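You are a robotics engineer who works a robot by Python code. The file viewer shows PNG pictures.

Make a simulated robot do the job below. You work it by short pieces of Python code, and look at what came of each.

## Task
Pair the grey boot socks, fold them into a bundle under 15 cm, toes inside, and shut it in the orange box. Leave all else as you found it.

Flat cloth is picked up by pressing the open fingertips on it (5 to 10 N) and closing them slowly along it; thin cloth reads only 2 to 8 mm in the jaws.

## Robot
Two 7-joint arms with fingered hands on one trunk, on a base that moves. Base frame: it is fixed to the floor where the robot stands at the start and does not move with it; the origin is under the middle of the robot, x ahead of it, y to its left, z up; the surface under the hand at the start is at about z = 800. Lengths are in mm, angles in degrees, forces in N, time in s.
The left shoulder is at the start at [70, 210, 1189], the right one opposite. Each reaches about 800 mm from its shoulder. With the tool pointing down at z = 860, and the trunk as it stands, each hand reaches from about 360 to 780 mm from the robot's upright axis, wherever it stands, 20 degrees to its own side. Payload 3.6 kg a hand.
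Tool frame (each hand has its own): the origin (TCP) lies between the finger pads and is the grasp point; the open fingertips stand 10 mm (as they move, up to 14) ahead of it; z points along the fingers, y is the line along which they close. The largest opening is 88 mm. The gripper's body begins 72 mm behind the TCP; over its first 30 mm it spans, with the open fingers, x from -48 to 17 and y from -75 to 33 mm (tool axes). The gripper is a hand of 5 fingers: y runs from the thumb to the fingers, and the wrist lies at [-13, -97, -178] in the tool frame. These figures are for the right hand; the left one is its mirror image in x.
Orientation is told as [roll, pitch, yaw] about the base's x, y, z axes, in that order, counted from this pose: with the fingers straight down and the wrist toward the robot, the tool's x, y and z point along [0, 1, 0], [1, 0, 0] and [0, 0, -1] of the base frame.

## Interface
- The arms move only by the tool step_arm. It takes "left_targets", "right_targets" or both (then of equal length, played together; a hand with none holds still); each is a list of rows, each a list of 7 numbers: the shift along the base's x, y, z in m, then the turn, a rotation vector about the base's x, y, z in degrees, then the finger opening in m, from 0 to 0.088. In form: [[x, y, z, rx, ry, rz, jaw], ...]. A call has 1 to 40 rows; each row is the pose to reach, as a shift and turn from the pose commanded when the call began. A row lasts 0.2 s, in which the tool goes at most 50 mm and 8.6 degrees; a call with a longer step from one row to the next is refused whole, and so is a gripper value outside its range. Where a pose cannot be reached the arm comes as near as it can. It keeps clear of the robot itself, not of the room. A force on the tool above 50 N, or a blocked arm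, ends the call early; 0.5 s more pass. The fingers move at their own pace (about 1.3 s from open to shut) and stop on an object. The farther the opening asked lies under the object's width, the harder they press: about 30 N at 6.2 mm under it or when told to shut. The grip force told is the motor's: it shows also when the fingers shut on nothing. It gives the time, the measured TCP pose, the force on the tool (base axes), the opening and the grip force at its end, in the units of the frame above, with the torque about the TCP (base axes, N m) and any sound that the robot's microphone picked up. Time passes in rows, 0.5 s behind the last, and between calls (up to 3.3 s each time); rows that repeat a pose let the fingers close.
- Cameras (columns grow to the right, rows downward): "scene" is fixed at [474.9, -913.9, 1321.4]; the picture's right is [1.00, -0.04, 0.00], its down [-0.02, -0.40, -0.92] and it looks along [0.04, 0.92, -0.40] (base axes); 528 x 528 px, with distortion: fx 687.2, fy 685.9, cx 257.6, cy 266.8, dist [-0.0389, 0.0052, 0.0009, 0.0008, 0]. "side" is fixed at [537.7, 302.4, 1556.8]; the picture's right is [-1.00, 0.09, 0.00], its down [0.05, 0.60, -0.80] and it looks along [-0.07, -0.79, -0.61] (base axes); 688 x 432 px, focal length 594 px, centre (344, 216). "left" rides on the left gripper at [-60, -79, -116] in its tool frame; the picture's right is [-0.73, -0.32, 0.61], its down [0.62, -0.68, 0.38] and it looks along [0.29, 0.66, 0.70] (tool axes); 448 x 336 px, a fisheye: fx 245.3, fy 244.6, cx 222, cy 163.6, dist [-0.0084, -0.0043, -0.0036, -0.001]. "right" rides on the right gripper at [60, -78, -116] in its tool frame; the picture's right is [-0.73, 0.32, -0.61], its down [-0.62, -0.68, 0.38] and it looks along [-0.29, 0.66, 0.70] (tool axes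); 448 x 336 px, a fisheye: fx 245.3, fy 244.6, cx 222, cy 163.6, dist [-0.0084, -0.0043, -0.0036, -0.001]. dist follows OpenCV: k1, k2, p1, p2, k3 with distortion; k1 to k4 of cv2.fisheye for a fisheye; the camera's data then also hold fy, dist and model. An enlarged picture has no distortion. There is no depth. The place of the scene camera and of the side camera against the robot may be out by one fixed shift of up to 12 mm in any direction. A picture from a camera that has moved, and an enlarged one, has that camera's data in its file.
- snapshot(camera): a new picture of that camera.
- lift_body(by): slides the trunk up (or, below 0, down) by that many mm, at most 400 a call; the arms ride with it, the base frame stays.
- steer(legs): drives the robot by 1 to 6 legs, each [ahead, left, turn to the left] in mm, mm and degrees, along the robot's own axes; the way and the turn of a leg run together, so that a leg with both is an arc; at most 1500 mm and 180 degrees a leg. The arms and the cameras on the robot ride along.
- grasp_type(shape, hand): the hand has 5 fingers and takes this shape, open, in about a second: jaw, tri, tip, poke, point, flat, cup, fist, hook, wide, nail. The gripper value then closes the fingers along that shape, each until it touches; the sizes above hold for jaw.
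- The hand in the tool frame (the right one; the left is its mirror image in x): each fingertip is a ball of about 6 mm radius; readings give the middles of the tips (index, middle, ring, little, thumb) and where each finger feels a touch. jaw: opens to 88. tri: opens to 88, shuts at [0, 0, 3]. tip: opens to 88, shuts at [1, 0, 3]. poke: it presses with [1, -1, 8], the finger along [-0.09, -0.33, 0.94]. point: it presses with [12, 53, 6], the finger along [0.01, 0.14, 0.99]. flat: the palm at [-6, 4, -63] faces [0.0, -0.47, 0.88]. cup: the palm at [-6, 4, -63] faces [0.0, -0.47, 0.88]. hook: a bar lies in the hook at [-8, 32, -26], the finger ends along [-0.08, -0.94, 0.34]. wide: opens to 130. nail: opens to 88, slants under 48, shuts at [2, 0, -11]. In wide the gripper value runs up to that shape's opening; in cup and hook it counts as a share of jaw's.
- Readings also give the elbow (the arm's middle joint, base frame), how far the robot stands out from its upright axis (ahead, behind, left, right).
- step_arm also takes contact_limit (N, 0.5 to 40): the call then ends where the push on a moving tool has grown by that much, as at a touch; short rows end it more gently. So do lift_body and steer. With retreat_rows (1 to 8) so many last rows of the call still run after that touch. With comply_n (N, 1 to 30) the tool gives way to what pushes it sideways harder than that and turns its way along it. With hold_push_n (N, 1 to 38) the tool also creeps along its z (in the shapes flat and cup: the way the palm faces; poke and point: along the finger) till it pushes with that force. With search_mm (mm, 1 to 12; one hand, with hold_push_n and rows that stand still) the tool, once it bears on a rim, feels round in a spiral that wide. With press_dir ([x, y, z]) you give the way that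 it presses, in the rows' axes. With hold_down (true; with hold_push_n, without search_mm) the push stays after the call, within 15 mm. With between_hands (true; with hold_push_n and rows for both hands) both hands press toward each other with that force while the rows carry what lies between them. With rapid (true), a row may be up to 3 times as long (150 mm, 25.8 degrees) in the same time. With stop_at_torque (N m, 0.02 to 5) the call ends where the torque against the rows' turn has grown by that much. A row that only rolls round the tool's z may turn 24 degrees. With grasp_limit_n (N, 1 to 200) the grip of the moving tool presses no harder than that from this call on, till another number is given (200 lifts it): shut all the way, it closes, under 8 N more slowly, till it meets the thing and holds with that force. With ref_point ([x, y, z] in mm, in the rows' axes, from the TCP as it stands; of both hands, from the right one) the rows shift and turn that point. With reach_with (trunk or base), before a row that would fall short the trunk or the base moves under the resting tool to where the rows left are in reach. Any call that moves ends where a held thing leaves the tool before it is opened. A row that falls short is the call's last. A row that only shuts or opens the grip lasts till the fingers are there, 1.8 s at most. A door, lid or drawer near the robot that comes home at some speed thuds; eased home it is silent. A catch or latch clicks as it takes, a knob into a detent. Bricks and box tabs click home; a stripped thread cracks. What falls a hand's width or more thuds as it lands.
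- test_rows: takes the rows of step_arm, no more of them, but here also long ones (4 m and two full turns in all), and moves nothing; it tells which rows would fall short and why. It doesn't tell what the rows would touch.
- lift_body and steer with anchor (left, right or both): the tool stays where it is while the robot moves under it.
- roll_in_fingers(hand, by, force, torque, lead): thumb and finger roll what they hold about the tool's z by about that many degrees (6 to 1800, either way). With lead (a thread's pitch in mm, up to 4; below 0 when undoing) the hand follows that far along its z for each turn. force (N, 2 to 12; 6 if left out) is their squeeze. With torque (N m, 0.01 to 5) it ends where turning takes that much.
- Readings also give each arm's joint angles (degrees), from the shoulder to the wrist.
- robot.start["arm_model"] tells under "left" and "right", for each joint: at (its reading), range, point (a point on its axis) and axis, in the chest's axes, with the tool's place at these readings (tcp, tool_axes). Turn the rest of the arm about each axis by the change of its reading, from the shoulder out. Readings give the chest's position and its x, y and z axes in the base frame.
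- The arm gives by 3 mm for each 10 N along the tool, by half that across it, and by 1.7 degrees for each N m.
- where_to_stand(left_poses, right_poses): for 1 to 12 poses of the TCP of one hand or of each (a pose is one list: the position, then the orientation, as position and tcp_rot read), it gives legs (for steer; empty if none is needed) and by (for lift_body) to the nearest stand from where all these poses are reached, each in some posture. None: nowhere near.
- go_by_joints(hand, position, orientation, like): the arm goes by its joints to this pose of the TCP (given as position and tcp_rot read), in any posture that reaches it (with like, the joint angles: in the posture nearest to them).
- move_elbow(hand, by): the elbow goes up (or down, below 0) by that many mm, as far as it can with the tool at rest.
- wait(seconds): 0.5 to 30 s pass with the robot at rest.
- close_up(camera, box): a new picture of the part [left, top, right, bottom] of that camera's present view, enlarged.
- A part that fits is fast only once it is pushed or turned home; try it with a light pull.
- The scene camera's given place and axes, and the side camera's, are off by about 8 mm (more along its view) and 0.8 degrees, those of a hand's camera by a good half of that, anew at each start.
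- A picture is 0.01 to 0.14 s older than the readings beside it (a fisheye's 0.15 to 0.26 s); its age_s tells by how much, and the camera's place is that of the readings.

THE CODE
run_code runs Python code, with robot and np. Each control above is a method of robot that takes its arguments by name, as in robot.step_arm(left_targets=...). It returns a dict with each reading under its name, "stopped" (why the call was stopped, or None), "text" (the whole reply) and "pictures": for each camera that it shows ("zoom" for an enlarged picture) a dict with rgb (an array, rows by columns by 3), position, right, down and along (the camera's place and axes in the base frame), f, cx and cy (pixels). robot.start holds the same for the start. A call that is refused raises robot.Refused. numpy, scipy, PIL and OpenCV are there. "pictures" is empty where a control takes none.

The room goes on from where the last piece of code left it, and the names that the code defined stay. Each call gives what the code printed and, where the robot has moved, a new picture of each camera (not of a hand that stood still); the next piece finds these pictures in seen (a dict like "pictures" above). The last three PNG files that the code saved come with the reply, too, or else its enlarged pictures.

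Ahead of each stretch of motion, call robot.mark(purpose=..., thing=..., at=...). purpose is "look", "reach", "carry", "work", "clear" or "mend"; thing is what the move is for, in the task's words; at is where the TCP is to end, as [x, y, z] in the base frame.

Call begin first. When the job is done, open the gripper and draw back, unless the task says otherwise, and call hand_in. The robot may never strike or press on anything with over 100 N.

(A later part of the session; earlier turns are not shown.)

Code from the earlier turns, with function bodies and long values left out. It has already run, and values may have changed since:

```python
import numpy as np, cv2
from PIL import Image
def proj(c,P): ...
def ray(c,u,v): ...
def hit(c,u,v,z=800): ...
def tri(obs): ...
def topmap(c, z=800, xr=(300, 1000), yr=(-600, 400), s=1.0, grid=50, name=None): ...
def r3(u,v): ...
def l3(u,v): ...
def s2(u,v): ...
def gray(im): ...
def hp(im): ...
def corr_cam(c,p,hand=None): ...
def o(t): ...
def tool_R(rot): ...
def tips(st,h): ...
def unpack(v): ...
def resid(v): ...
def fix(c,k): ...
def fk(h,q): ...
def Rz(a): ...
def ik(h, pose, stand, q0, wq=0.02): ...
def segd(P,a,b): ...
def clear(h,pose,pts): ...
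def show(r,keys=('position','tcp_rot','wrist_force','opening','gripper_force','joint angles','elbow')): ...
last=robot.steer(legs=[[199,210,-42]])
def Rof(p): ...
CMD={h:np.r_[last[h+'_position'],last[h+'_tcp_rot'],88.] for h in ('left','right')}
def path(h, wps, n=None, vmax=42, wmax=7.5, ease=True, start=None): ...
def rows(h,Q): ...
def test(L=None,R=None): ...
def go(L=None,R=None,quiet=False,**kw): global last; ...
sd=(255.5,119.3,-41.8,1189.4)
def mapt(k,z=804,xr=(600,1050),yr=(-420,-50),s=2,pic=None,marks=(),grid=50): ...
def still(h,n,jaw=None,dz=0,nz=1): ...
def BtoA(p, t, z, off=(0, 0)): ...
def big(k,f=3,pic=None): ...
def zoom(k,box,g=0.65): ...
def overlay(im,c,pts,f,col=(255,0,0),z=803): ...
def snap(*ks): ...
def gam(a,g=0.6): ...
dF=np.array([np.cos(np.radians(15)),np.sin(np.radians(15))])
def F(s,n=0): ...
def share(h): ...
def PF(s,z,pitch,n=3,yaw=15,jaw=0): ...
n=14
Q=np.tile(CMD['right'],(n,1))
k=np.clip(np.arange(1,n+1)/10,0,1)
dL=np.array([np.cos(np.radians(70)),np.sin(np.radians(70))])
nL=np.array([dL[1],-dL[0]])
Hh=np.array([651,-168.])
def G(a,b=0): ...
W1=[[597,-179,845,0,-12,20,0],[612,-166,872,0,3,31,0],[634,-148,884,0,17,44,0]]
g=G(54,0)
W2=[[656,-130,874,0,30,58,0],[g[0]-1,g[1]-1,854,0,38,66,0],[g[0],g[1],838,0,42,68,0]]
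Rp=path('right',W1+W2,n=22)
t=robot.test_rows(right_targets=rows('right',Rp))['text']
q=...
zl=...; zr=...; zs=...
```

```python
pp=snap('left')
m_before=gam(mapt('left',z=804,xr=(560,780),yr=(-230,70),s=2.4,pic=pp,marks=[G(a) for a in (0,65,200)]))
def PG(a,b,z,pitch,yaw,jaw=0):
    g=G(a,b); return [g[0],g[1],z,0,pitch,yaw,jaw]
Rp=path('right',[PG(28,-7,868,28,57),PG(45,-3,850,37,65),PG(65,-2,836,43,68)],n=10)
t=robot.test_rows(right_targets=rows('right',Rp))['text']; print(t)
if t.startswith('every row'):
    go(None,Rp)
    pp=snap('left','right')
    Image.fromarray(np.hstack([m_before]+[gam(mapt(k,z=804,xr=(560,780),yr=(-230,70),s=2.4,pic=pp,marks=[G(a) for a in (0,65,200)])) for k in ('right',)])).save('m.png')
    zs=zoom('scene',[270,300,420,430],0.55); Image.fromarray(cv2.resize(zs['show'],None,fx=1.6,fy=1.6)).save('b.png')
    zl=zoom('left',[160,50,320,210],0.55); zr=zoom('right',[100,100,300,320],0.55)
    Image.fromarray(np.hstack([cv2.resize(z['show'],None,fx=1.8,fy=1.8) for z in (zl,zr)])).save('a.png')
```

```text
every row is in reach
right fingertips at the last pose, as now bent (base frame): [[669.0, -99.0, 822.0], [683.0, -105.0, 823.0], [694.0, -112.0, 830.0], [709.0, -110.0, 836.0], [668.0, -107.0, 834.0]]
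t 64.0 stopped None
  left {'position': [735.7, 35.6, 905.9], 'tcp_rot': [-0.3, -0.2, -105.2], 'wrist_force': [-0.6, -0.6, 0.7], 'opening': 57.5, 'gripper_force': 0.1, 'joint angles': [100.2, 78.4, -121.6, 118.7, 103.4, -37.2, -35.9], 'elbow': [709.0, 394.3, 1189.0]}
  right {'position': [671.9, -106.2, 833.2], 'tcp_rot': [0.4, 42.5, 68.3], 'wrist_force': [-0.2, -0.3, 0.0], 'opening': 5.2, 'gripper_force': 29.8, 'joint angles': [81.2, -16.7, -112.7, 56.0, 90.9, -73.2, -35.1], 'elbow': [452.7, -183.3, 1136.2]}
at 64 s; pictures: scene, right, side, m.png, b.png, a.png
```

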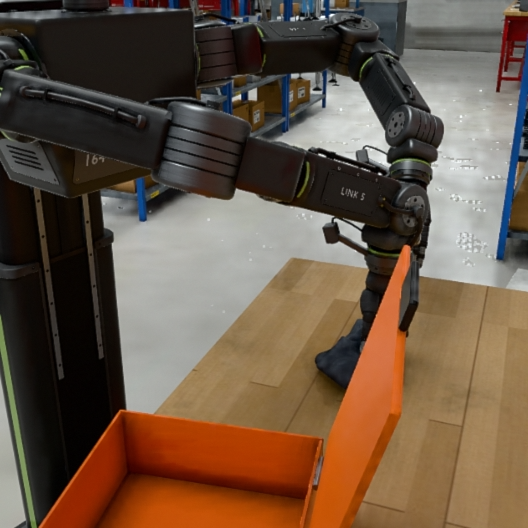

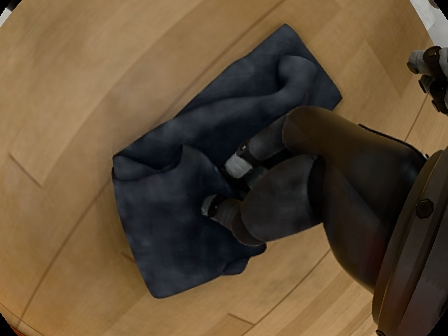

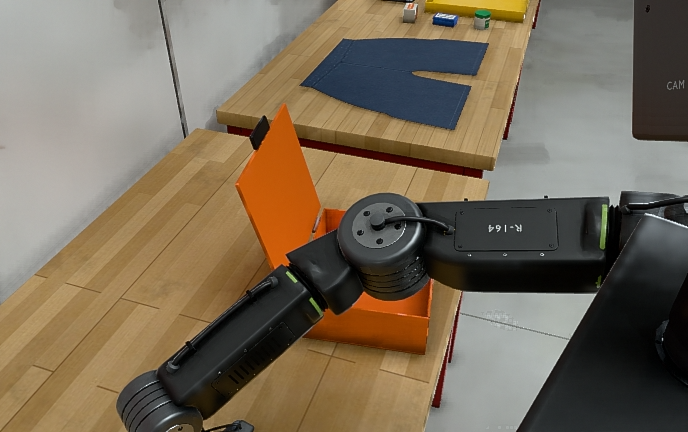

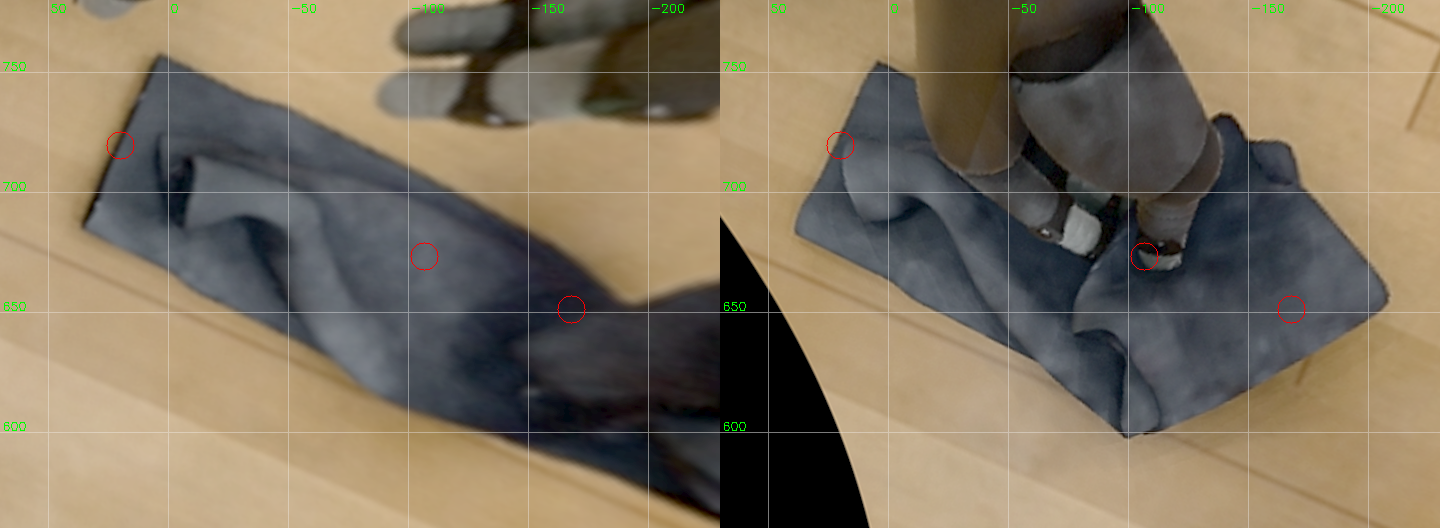

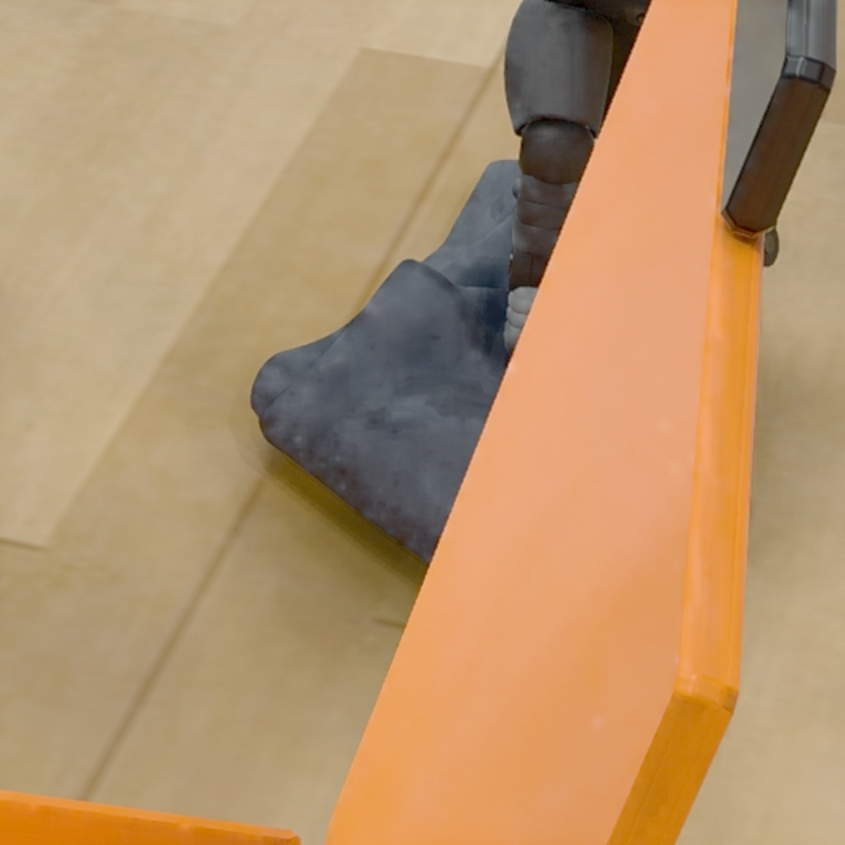

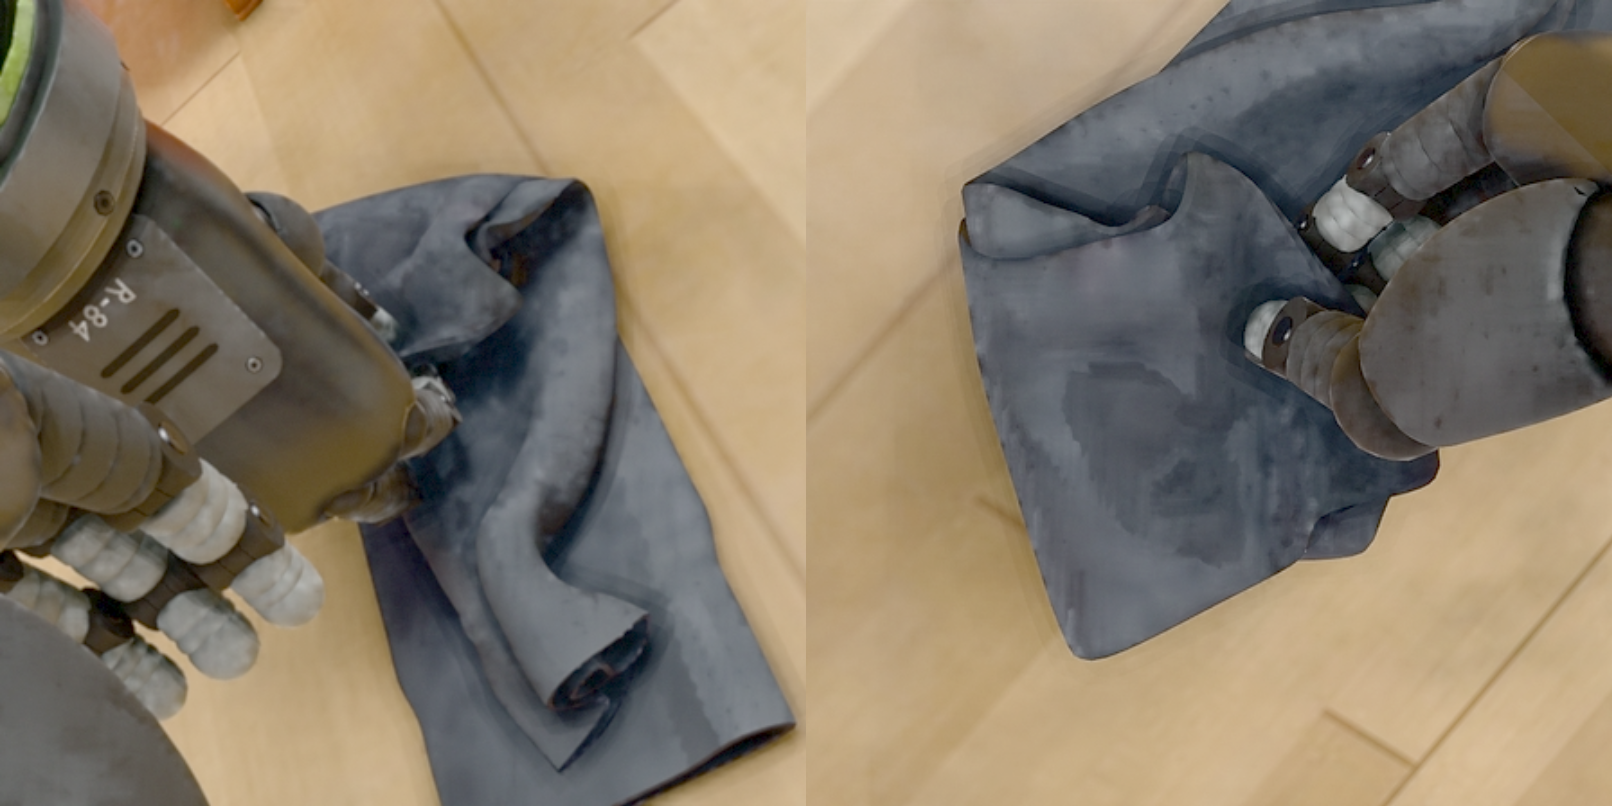

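```python
robot.mark(purpose='clear',thing='rolled toe end of the socks',at=[495,-215,915])
Q=still('right',4,jaw=22); 
CM=Q[-1].copy()
Rp=path('right',[PG(84,-2,841,35,68,26),PG(90,-2,872,22,64,30),PG(45,-18,910,8,48,42),[560,-185,920,0,2,25,55],[495,-215,915,0,0,10,60]],start=CM,n=22)
Rp=np.r_[Q,Rp]
t=robot.test_rows(right_targets=rows('right',Rp))['text']; print(t)
print(np.linalg.norm(np.diff(Rp[:,:3],axis=0),axis=1).round())
if t.startswith('every row'):
    go(None,Rp)
    pp=snap('left','right')
    Image.fromarray(np.hstack([gam(mapt(k,z=815,xr=(560,780),yr=(-230,70),s=2.6,pic=pp,marks=[G(a) for a in (0,65,200)])) for k in ('left','right',)])).save('m.png')
    zs=zoom('scene',[290,300,410,420],0.55); Image.fromarray(cv2.resize(zs['show'],None,fx=1.6,fy=1.6)).save('b.png')
    zl=zoom('left',[180,60,340,240],0.55); zr=zoom('right',[140,20,300,180],0.55)
    Image.fromarray(np.hstack([cv2.resize(z['show'],None,fx=1.8,fy=1.8) for z in (zl,zr)])).save('a.png')
```

```text
every row is in reach
right fingertips at the last pose, as now bent (base frame): [[507.0, -208.0, 908.0], [507.0, -225.0, 909.0], [503.0, -238.0, 911.0], [507.0, -250.0, 922.0], [493.0, -212.0, 912.0]]
[ 0.  0.  0.  6.  7.  6.  5.  9. 11. 10. 10. 14. 16. 16. 16. 20. 23. 23.
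 22. 19. 17. 15. 14. 12. 10.]
t 70.6 stopped None
  left {'position': [735.4, 35.4, 906.0], 'tcp_rot': [-0.3, -0.2, -105.2], 'wrist_force': [0.4, 0.5, -0.2], 'opening': 57.5, 'gripper_force': 0.1, 'joint angles': [100.2, 78.4, -121.6, 118.5, 103.7, -37.2, -36.3], 'elbow': [709.0, 394.3, 1189.0]}
  right {'position': [494.5, -215.5, 912.8], 'tcp_rot': [-0.2, -0.1, 10.1], 'wrist_force': [0.2, 0.8, 0.1], 'opening': 59.7, 'gripper_force': 0.1, 'joint angles': [69.1, 56.5, -88.3, 131.6, 52.8, -52.6, 30.4], 'elbow': [142.4, -381.8, 1121.1]}
at 71 s; pictures: scene, right, side, m.png, b.png, a.png
```

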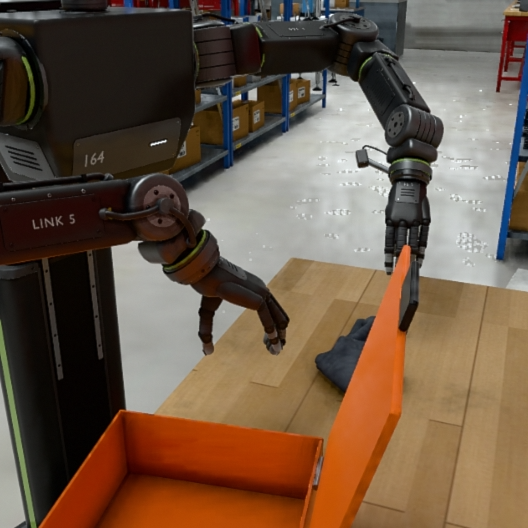

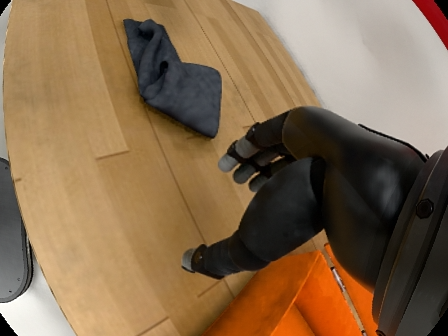

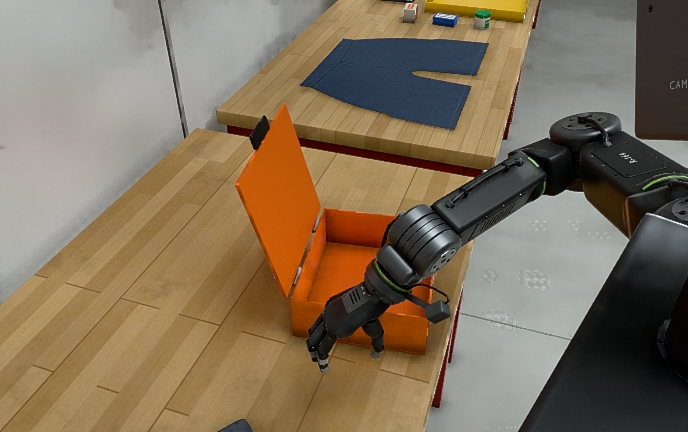

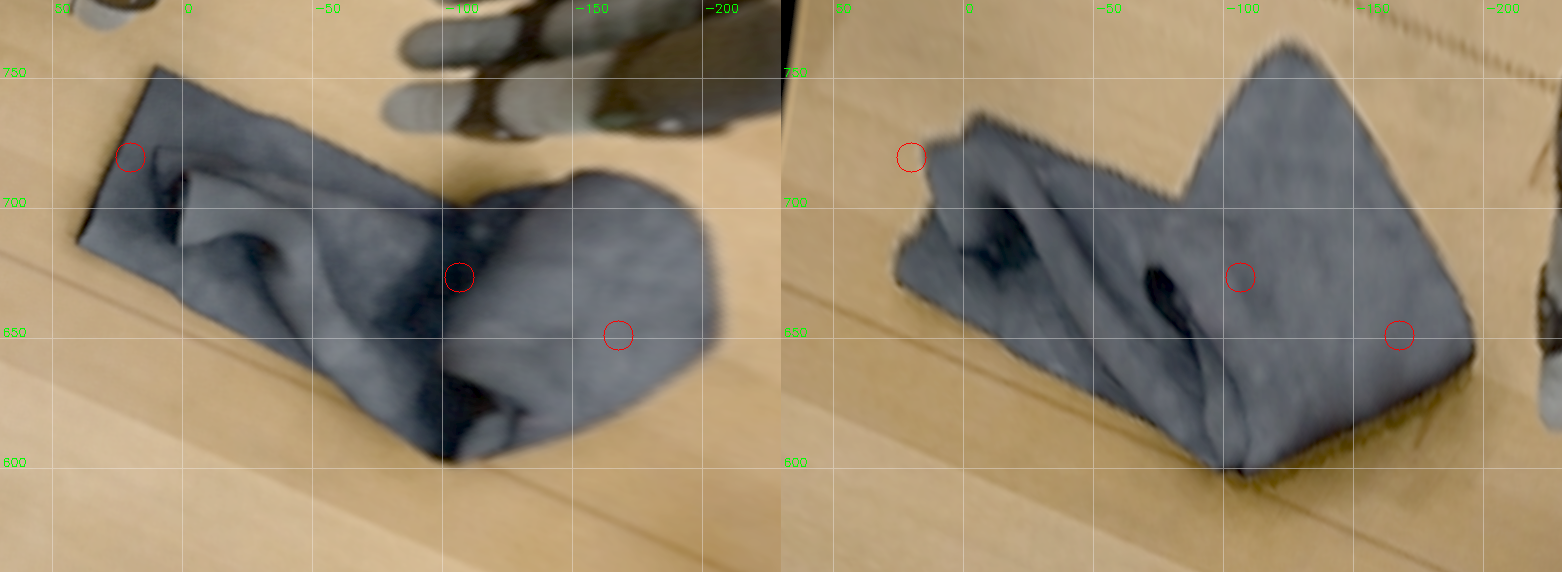

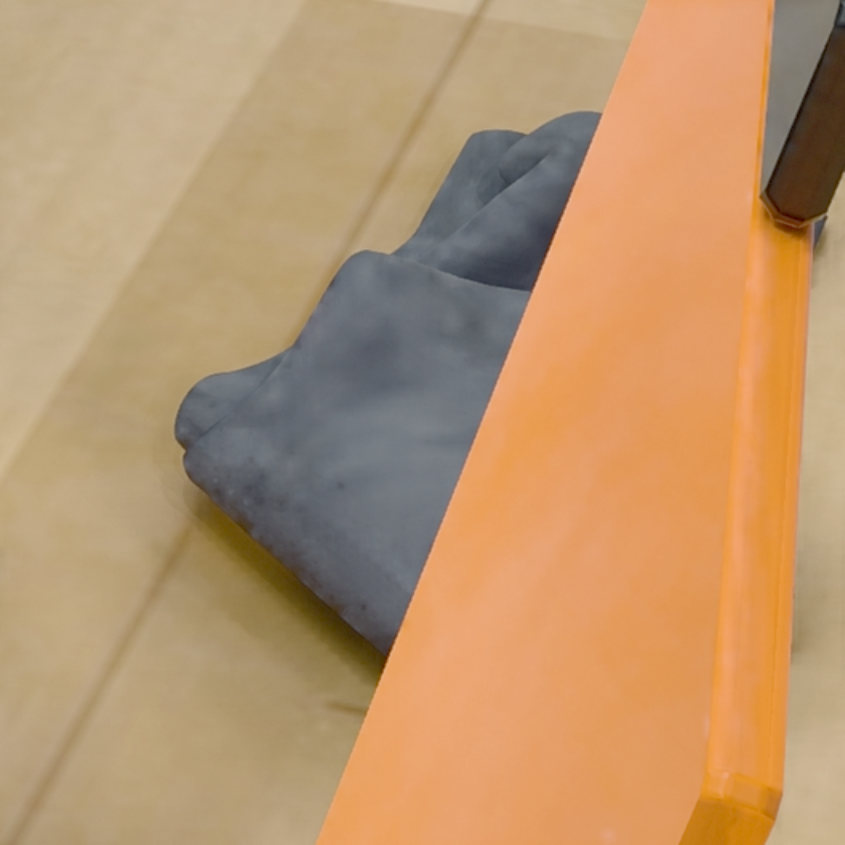

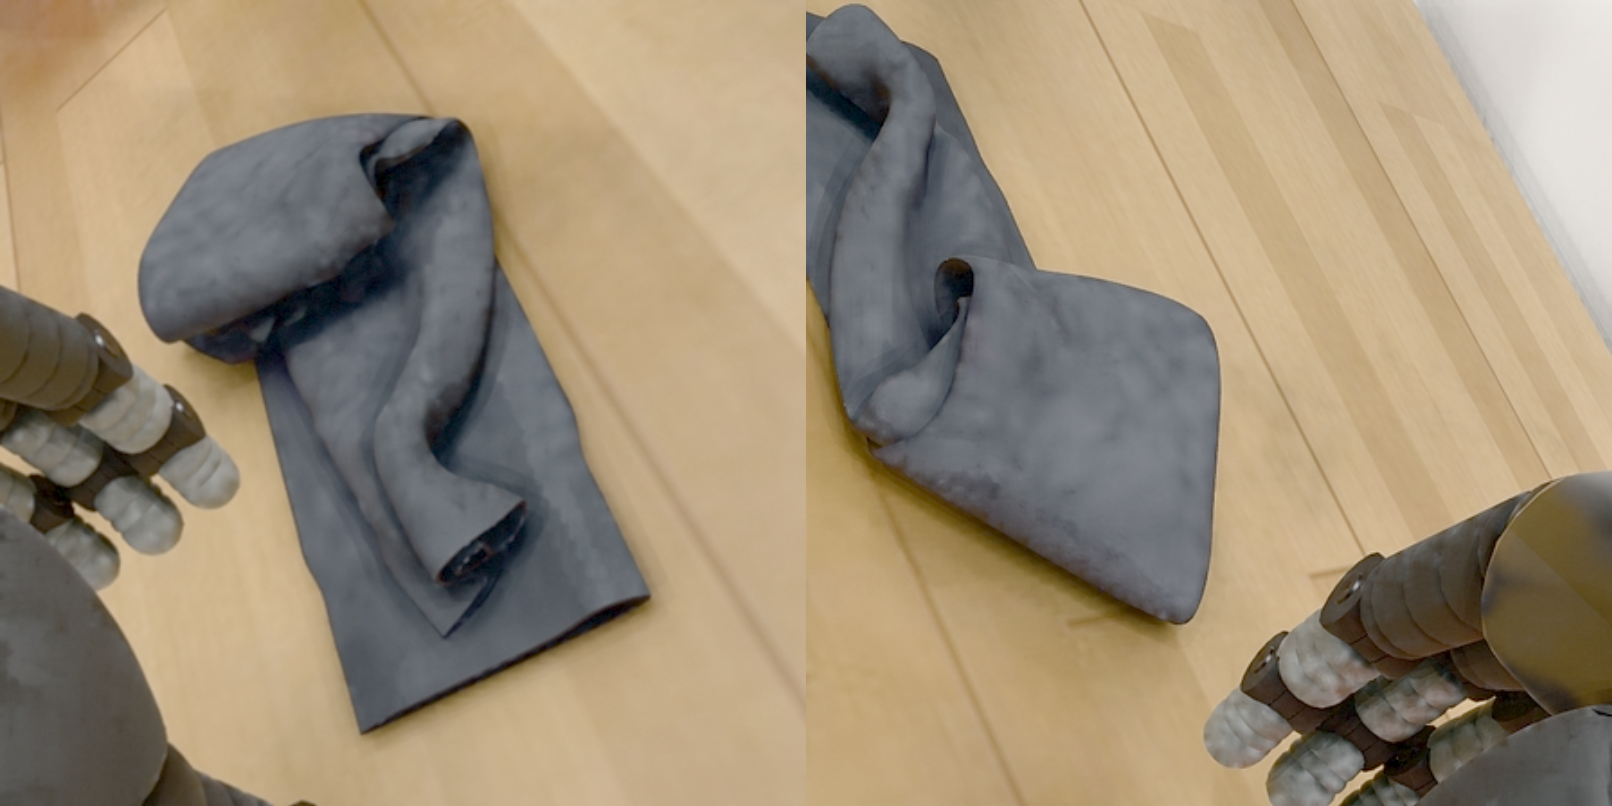

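```python
cl,cr,cs_=fix(zl,'left'),fix(zr,'right'),fix(zs,'scene')
def ab(p): d=np.array(p[:2])-Hh; return np.round([d@dL,d@nL,p[2]],0)
for n,ob in {'outer end':[(cl,160/1.8,335/1.8),(cr,399/1.8,320/1.8)],'inner end':[(cl,392/1.8,215/1.8),(cr,149/1.8,260/1.8),(cs_,360/1.6,252/1.6)],
             'inner fold':[(cl,465/1.8,125/1.8),(cr,50/1.8,425/1.8),(cs_,180/1.6,425/1.6)],'outer heel':[(cl,208/1.8,155/1.8),(cr,379/1.8,620/1.8)]}.items():
    p,e=tri(ob); print(n,p,e,ab(p))
for n,(u,v,z) in {'Acuff out':(363,733,802),'Acuff in':(649,597,802),'B tip':(445,635,806),'B tube out':(440,580,820),'B tube in':(525,502,820),'wad out':(240,362,812)}.items():
    p=hit(cl,u/1.8,v/1.8,z); print(n,p.round(),ab(p))
```

```text
outer end [ 715.4 -129.7  839.2] [4.8 4.8] [ 58.  47. 839.]
inner end [643.  -78.  838.8] [3.9 4.9 4.4] [ 82. -38. 839.]
inner fold [601.7 -99.  814.5] [0.6 2.1 2.1] [ 48. -70. 814.]
outer heel [ 647.6 -198.9  815.2] [2.6 2.6] [-30.   7. 815.]
Acuff out [758.   4. 802.] [198.  42. 802.]
Acuff in [686.  37. 802.] [204. -37. 802.]
B tip [724.   6. 806.] [188.   9. 806.]
B tube out [714.   3. 820.] [182.   0. 820.]
B tube in [686.   7. 820.] [176. -27. 820.]
wad out [ 704. -115.  812.] [ 68.  31. 812.]
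at 71 s; pictures: none, as the robot has not moved
```

```python
robot.mark(purpose='reach',thing='cuffs of both socks',at=PG(168,-3,812,0,0)[:3])
Lp=path('left',[PG(175,-1,860,-6,-109,40),PG(168,-3,824,-8,-110,38)],n=7)
t=robot.test_rows(left_targets=rows('left',np.r_[Lp,[PG(154,-3,814,-18,-110,0),PG(120,-2,880,0,-110,0),PG(45,3,860,40,-110,0)]]))['text']; print(t)
if t.startswith('every row'):
    go(Lp)
    go(still('left',8,dz=-6,nz=2),hold_push_n=7); share('left'); print([ab(p) for p in tips(last,'left')])
    zl=zoom('left',[130,60,330,280],0.55); zr=zoom('right',[110,0,230,120],0.55)
    Image.fromarray(np.hstack([cv2.resize(z['show'],None,fx=1.8,fy=1.8) for z in (zl,zr)])).save('a.png')
```

```text
every row is in reach
left fingertips at the last pose, as now bent (base frame): [[656.0, -148.0, 832.0], [669.0, -153.0, 832.0], [682.0, -160.0, 834.0], [691.0, -172.0, 841.0], [680.0, -99.0, 878.0]]
t 72.6 stopped None
  left {'position': [705.7, -10.2, 821.2], 'tcp_rot': [0.0, -8.0, -109.9], 'wrist_force': [-0.1, -0.4, -0.5], 'opening': 37.6, 'gripper_force': 0.0, 'joint angles': [80.9, 66.9, -118.8, 109.6, 117.6, -18.8, -57.9], 'elbow': [732.2, 341.1, 1151.2]}
  right {'position': [494.2, -215.3, 912.7], 'tcp_rot': [-0.2, -0.1, 10.1], 'wrist_force': [-0.5, -0.3, -1.1], 'opening': 59.7, 'gripper_force': 0.0, 'joint angles': [69.2, 56.6, -88.2, 131.7, 52.9, -52.8, 30.4], 'elbow': [143.9, -382.4, 1120.0]}
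t 74.3 stopped None
  left {'position': [707.9, -8.7, 815.6], 'tcp_rot': [0.2, -7.7, -110.0], 'wrist_force': [0.3, 0.8, 7.9], 'opening': 37.6, 'gripper_force': 0.0, 'joint angles': [79.8, 66.2, -118.3, 108.7, 117.4, -18.5, -58.1], 'elbow': [734.3, 337.0, 1145.9]}
  right {'position': [493.2, -216.2, 912.3], 'tcp_rot': [-0.2, -0.1, 10.1], 'wrist_force': [-0.2, 0.5, -0.7], 'opening': 59.7, 'gripper_force': 0.1, 'joint angles': [69.2, 56.5, -88.2, 131.6, 53.0, -52.7, 30.3], 'elbow': [143.9, -382.4, 1120.0]}
   left_mean force [-0.07, 1.0, 10.27]
   right_mean force [0.03, 0.11, 0.2]
force tool [ 0.   0.2 -7.9] torque tool [ 0.24  -0.017  0.029] centre of push x,y (mm) -2.1 -30.2
[array([144.,  -7., 817.]), array([143.,   8., 816.]), array([143.,  22., 820.]), array([143.,  35., 829.]), array([194.,  -1., 810.])]
at 74 s; pictures: scene, left, side, a.png
```

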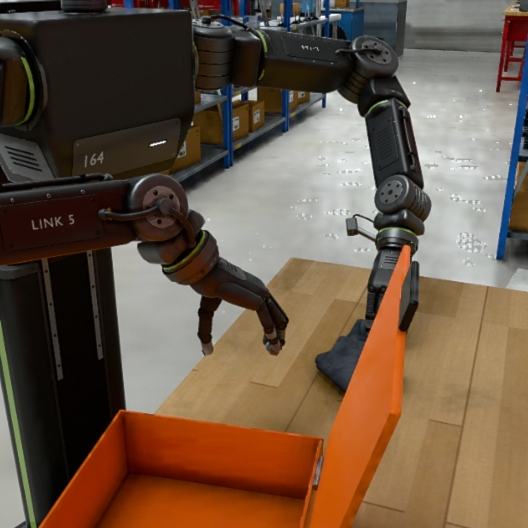

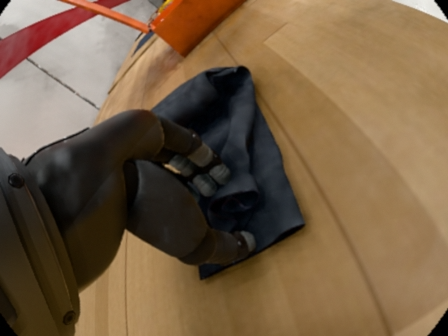

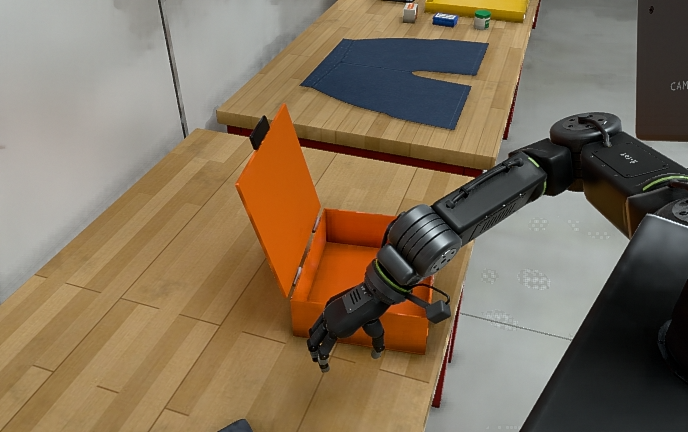

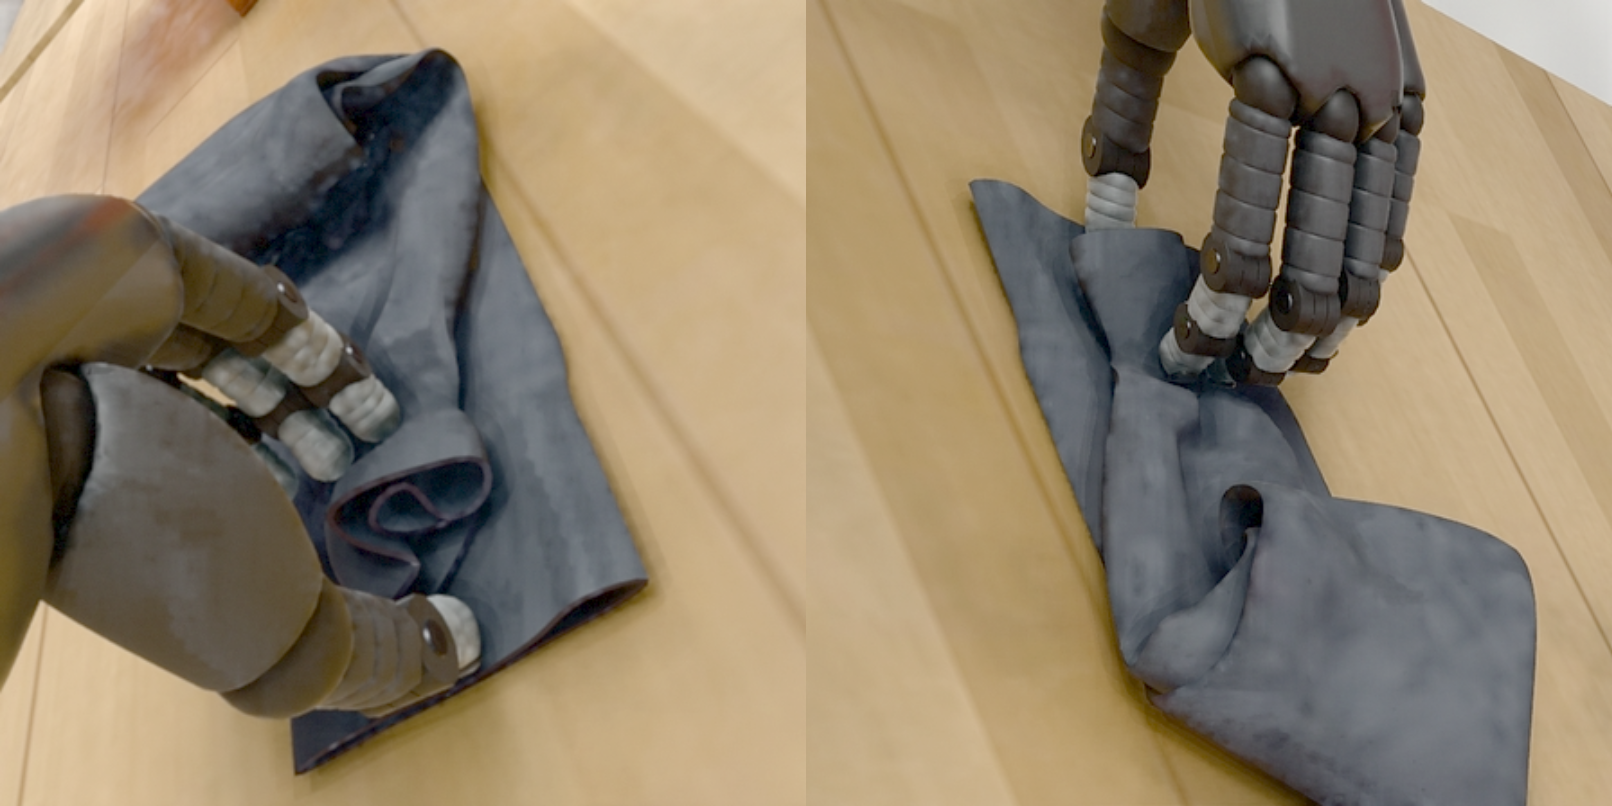

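```python
n=18
Q=np.tile(CMD['left'],(n,1))
Q[:,6]=np.r_[[38]*4,np.linspace(38,0,13)[1:],0,0]
k=np.clip((np.arange(1,n+1)-4)/10,0,1)
lev=np.minimum(np.arange(1,n+1)/2,1)
Q[:,4]=-8+3.5*lev-9*k**1.5
Q[:,2]-=1.8*lev
Q[:,:2]+=np.outer(k,-dL*12)
robot.mark(purpose='work',thing='pinch up the cuffs of both socks',at=list(Q[-1,:3]))
go(Q,hold_push_n=8); share('left'); print([ab(p) for p in tips(last,'left')])
zl=zoom('left',[130,60,330,280],0.55); zr=zoom('right',[110,0,230,120],0.55)
Image.fromarray(np.hstack([cv2.resize(z['show'],None,fx=1.8,fy=1.8) for z in (zl,zr)])).save('a.png')
```

```text
t 78.5 stopped None
  left {'position': [702.8, -20.1, 810.5], 'tcp_rot': [0.1, -13.7, -110.2], 'wrist_force': [2.0, 0.6, 7.1], 'opening': 4.7, 'gripper_force': 30.6, 'joint angles': [67.4, 66.8, -105.9, 106.3, 129.0, -18.9, -73.1], 'elbow': [727.5, 347.4, 1123.0]}
  right {'position': [493.4, -216.1, 912.4], 'tcp_rot': [-0.2, -0.1, 10.1], 'wrist_force': [0.0, -0.2, 0.0], 'opening': 59.7, 'gripper_force': 0.1, 'joint angles': [69.2, 56.5, -88.2, 131.6, 53.0, -52.7, 30.3], 'elbow': [143.9, -382.4, 1120.0]}
   left_mean force [0.66, 0.81, 6.49]
   right_mean force [0.06, 0.16, -0.08]
force tool [ 1.7  0.5 -7.2] torque tool [-0.034  0.025 -0.004] centre of push x,y (mm) 3.5 4.7
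[array([147.,  -8., 810.]), array([150.,   8., 811.]), array([153.,  20., 810.]), array([154.,  34., 822.]), array([159.,  -3., 810.])]
at 79 s; pictures: scene, left, side, a.png
```

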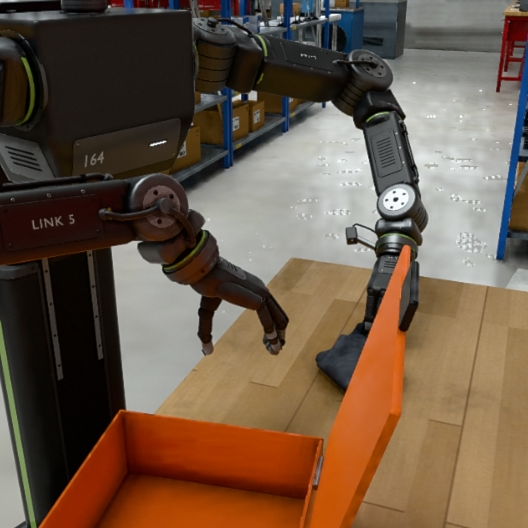

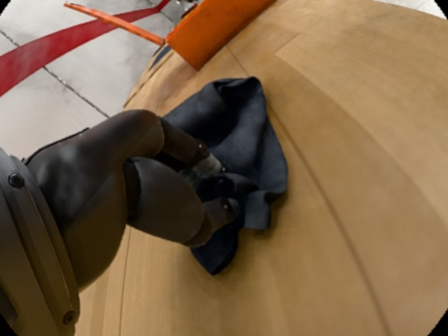

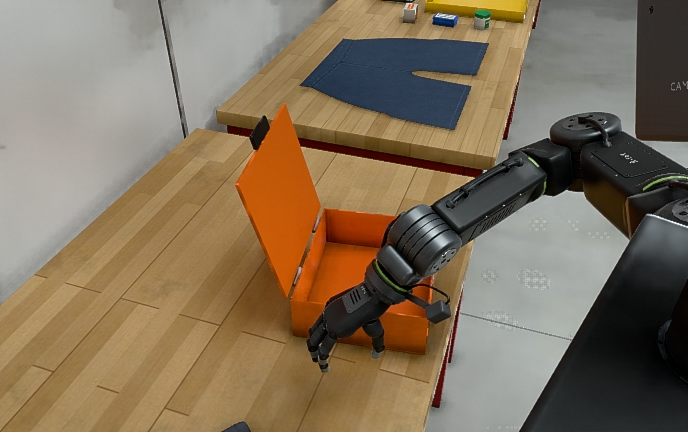

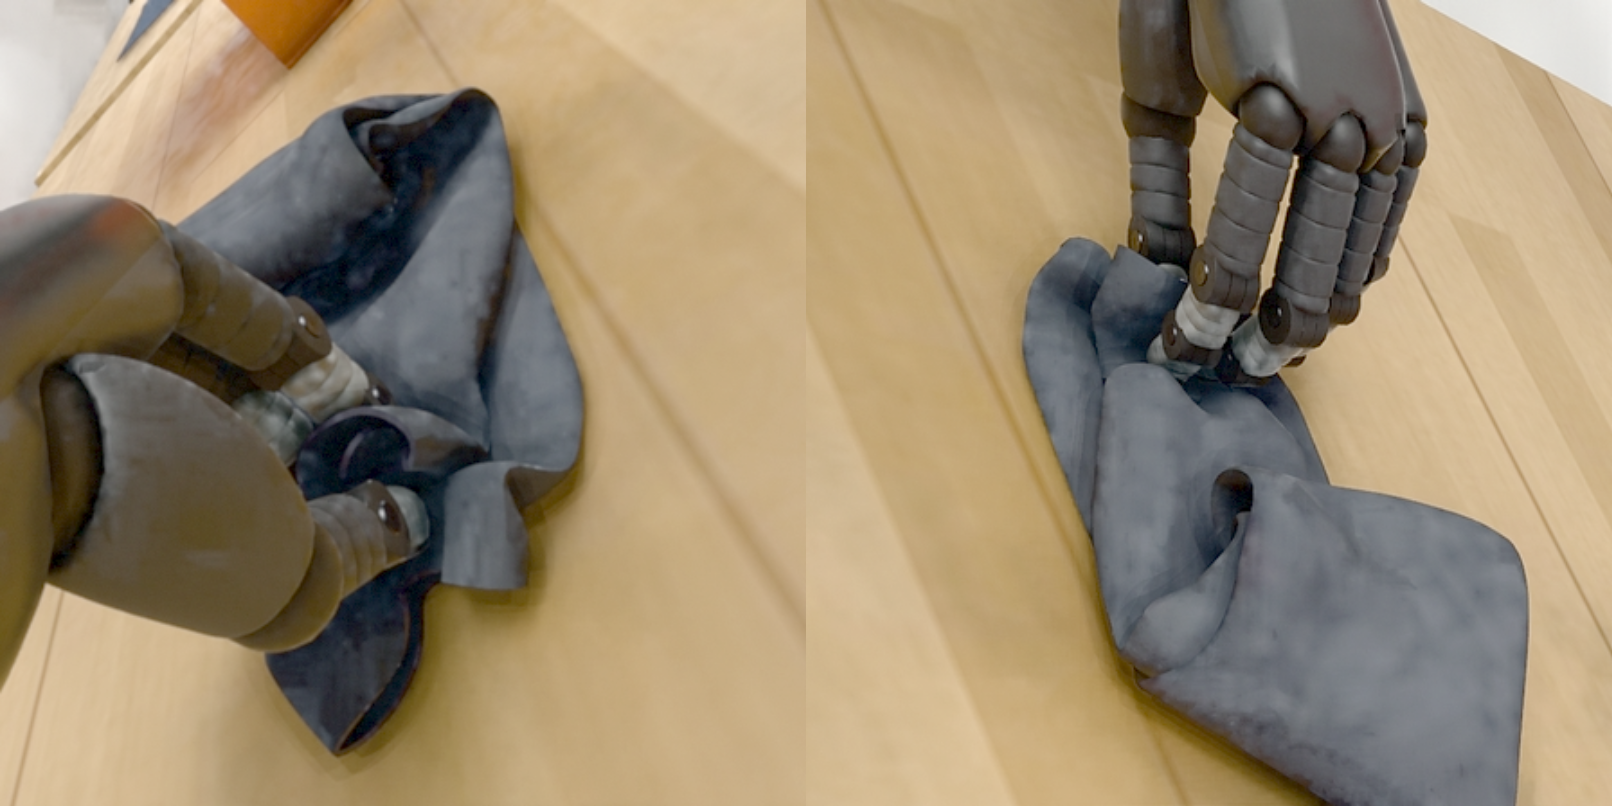

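```python
CMD['left'][6]=0
robot.mark(purpose='work',thing='fold the cuffs over the bundle',at=PG(40,2,850,0,0)[:3])
Lp=path('left',[PG(143,-1,842,-5,-110),PG(118,0,870,7,-110),PG(88,1,881,20,-110)],n=9)
t=robot.test_rows(left_targets=rows('left',Lp))['text']; print(t)
if t.startswith('every row'):
    go(Lp)
    zl=zoom('left',[130,90,330,310],0.55); zr=zoom('right',[120,10,260,150],0.55); zs=zoom('scene',[290,290,410,410],0.55)
    Image.fromarray(np.hstack([cv2.resize(z['show'],(700,700),interpolation=cv2.INTER_CUBIC) for z in (zl,zr,zs)])).save('a.png')
```

```text
every row is in reach
left fingertips at the last pose, as now bent (base frame): [[673.0, -91.0, 873.0], [688.0, -94.0, 875.0], [702.0, -96.0, 877.0], [712.0, -106.0, 886.0], [680.0, -83.0, 880.0]]
t 81.5 stopped None
  left {'position': [680.7, -85.8, 878.3], 'tcp_rot': [-0.1, 19.8, -110.0], 'wrist_force': [-0.1, 0.5, 0.1], 'opening': 1.8, 'gripper_force': 29.7, 'joint angles': [98.4, 40.1, -121.0, 107.5, 89.4, -46.5, -2.9], 'elbow': [753.0, 196.2, 1210.6]}
  right {'position': [493.3, -216.7, 912.2], 'tcp_rot': [-0.2, -0.1, 10.1], 'wrist_force': [0.4, -0.1, 0.0], 'opening': 59.7, 'gripper_force': 0.1, 'joint angles': [69.2, 56.6, -88.2, 131.8, 52.9, -52.8, 30.4], 'elbow': [143.9, -382.4, 1120.0]}
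at 82 s; pictures: scene, left, side
```

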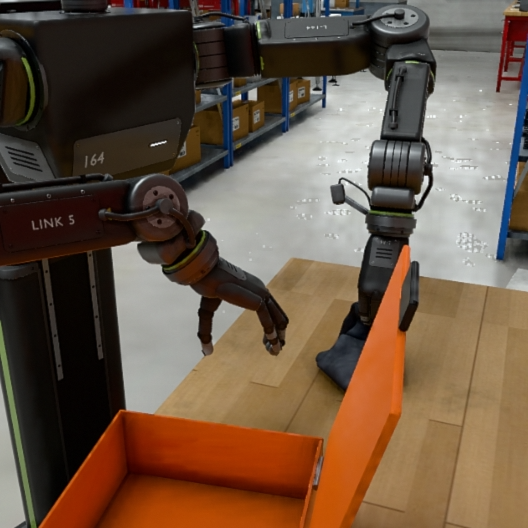

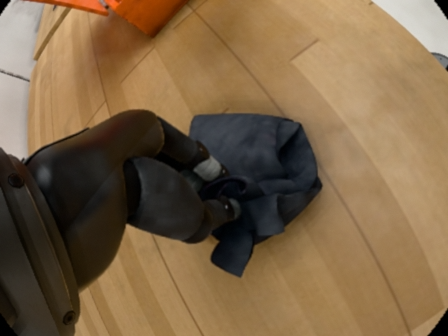

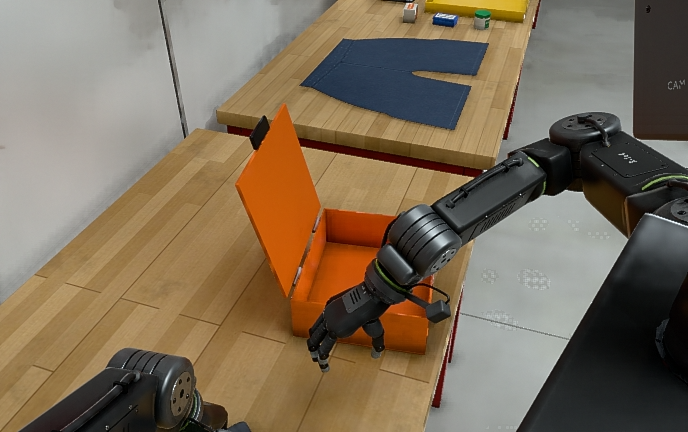

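```python
def tri3(name='a.png',bl=[130,90,330,310],br=[120,10,260,150],bs=[290,290,410,410]):
    global zl,zr,zs
    zl=zoom('left',bl,0.55); zr=zoom('right',br,0.55); zs=zoom('scene',bs,0.55)
    Image.fromarray(np.hstack([cv2.resize(z['show'],(672,672),interpolation=cv2.INTER_CUBIC) for z in (zl,zr,zs)])).save(name)
tri3('v1.png')
```

```text
at 82 s; pictures: none, as the robot has not moved
```

View /workdir/runs/start0/v1.png

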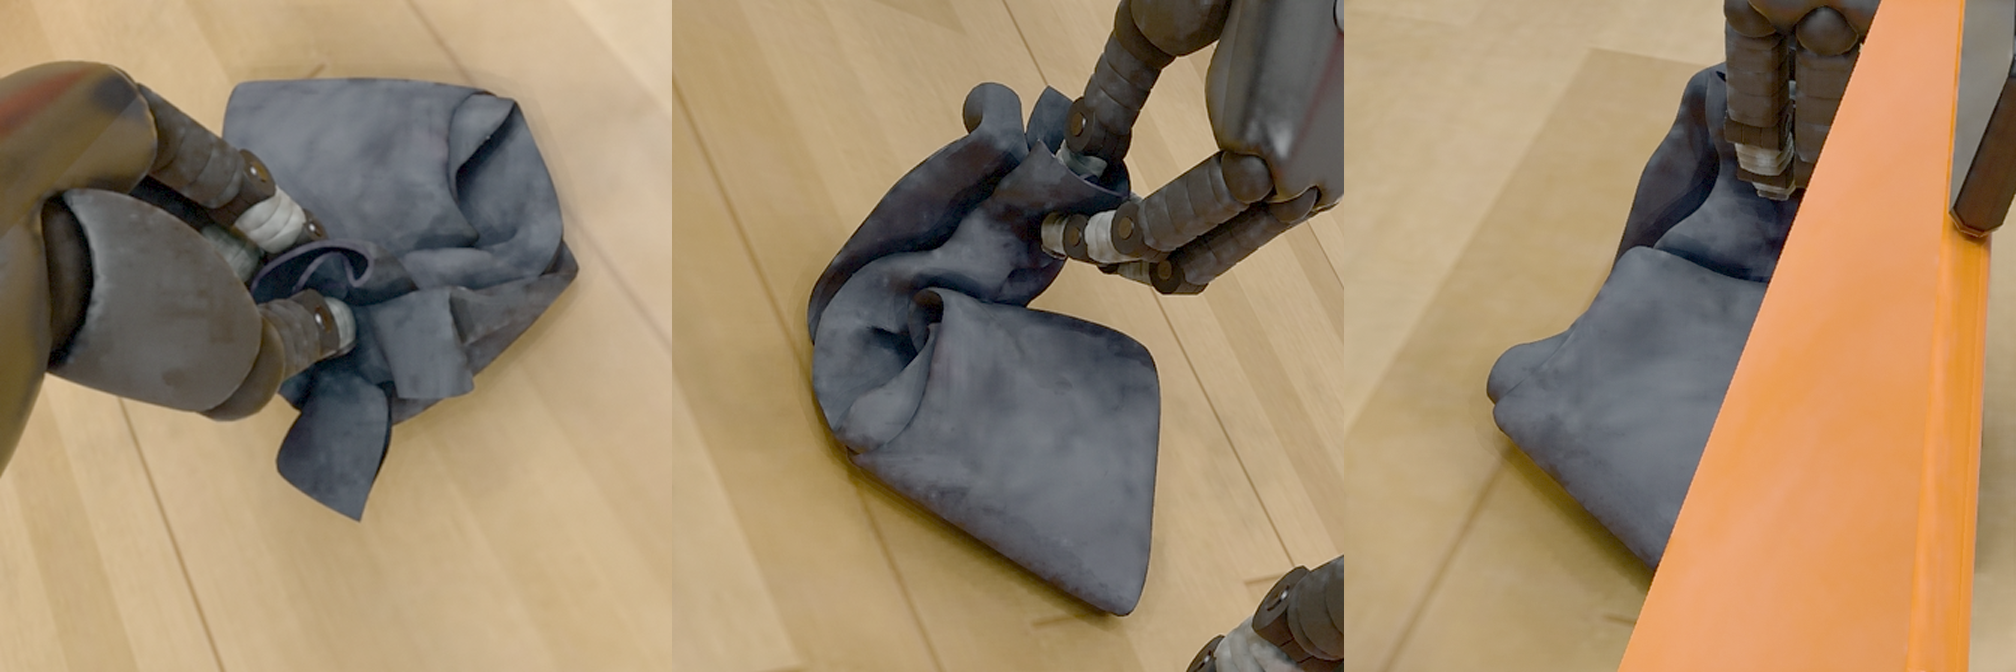

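```python
def tri3(name='a.png',bl=[130,90,330,310],br=[120,10,260,150],bs=[290,290,410,410]):
    global zl,zr,zs
    zl=zoom('left',bl,0.55); zr=zoom('right',br,0.55); zs=zoom('scene',bs,0.55)
    Image.fromarray(np.hstack([cv2.resize(z['show'],(640,640),interpolation=cv2.INTER_CUBIC) for z in (zl,zr,zs)])).save(name)
Lp=path('left',[PG(62,2,873,30,-110),PG(43,3,857,39,-110),PG(34,3,840,43,-110)],n=9)
t=robot.test_rows(left_targets=rows('left',Lp))['text']; print(t)
if t.startswith('every row'):
    go(Lp); tri3(bl=[130,120,346,336],br=[120,30,260,170],bs=[290,300,410,420])
```

```text
every row is in reach
left fingertips at the last pose, as now bent (base frame): [[657.0, -139.0, 828.0], [672.0, -143.0, 832.0], [686.0, -145.0, 836.0], [695.0, -159.0, 842.0], [664.0, -135.0, 838.0]]
t 83.9 stopped None
  left {'position': [664.5, -137.0, 836.7], 'tcp_rot': [-0.1, 42.8, -110.1], 'wrist_force': [0.0, 0.8, 0.5], 'opening': 1.4, 'gripper_force': 29.9, 'joint angles': [92.3, 12.8, -122.9, 81.3, 97.7, -64.3, -2.6], 'elbow': [704.5, 63.8, 1184.4]}
  right {'position': [494.3, -215.4, 912.7], 'tcp_rot': [-0.2, -0.1, 10.1], 'wrist_force': [-1.4, 0.8, 0.2], 'opening': 59.7, 'gripper_force': 0.1, 'joint angles': [69.2, 56.6, -88.2, 131.9, 52.9, -52.8, 30.5], 'elbow': [141.4, -382.9, 1115.8]}
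at 85 s; pictures: scene, left, side, a.png
```

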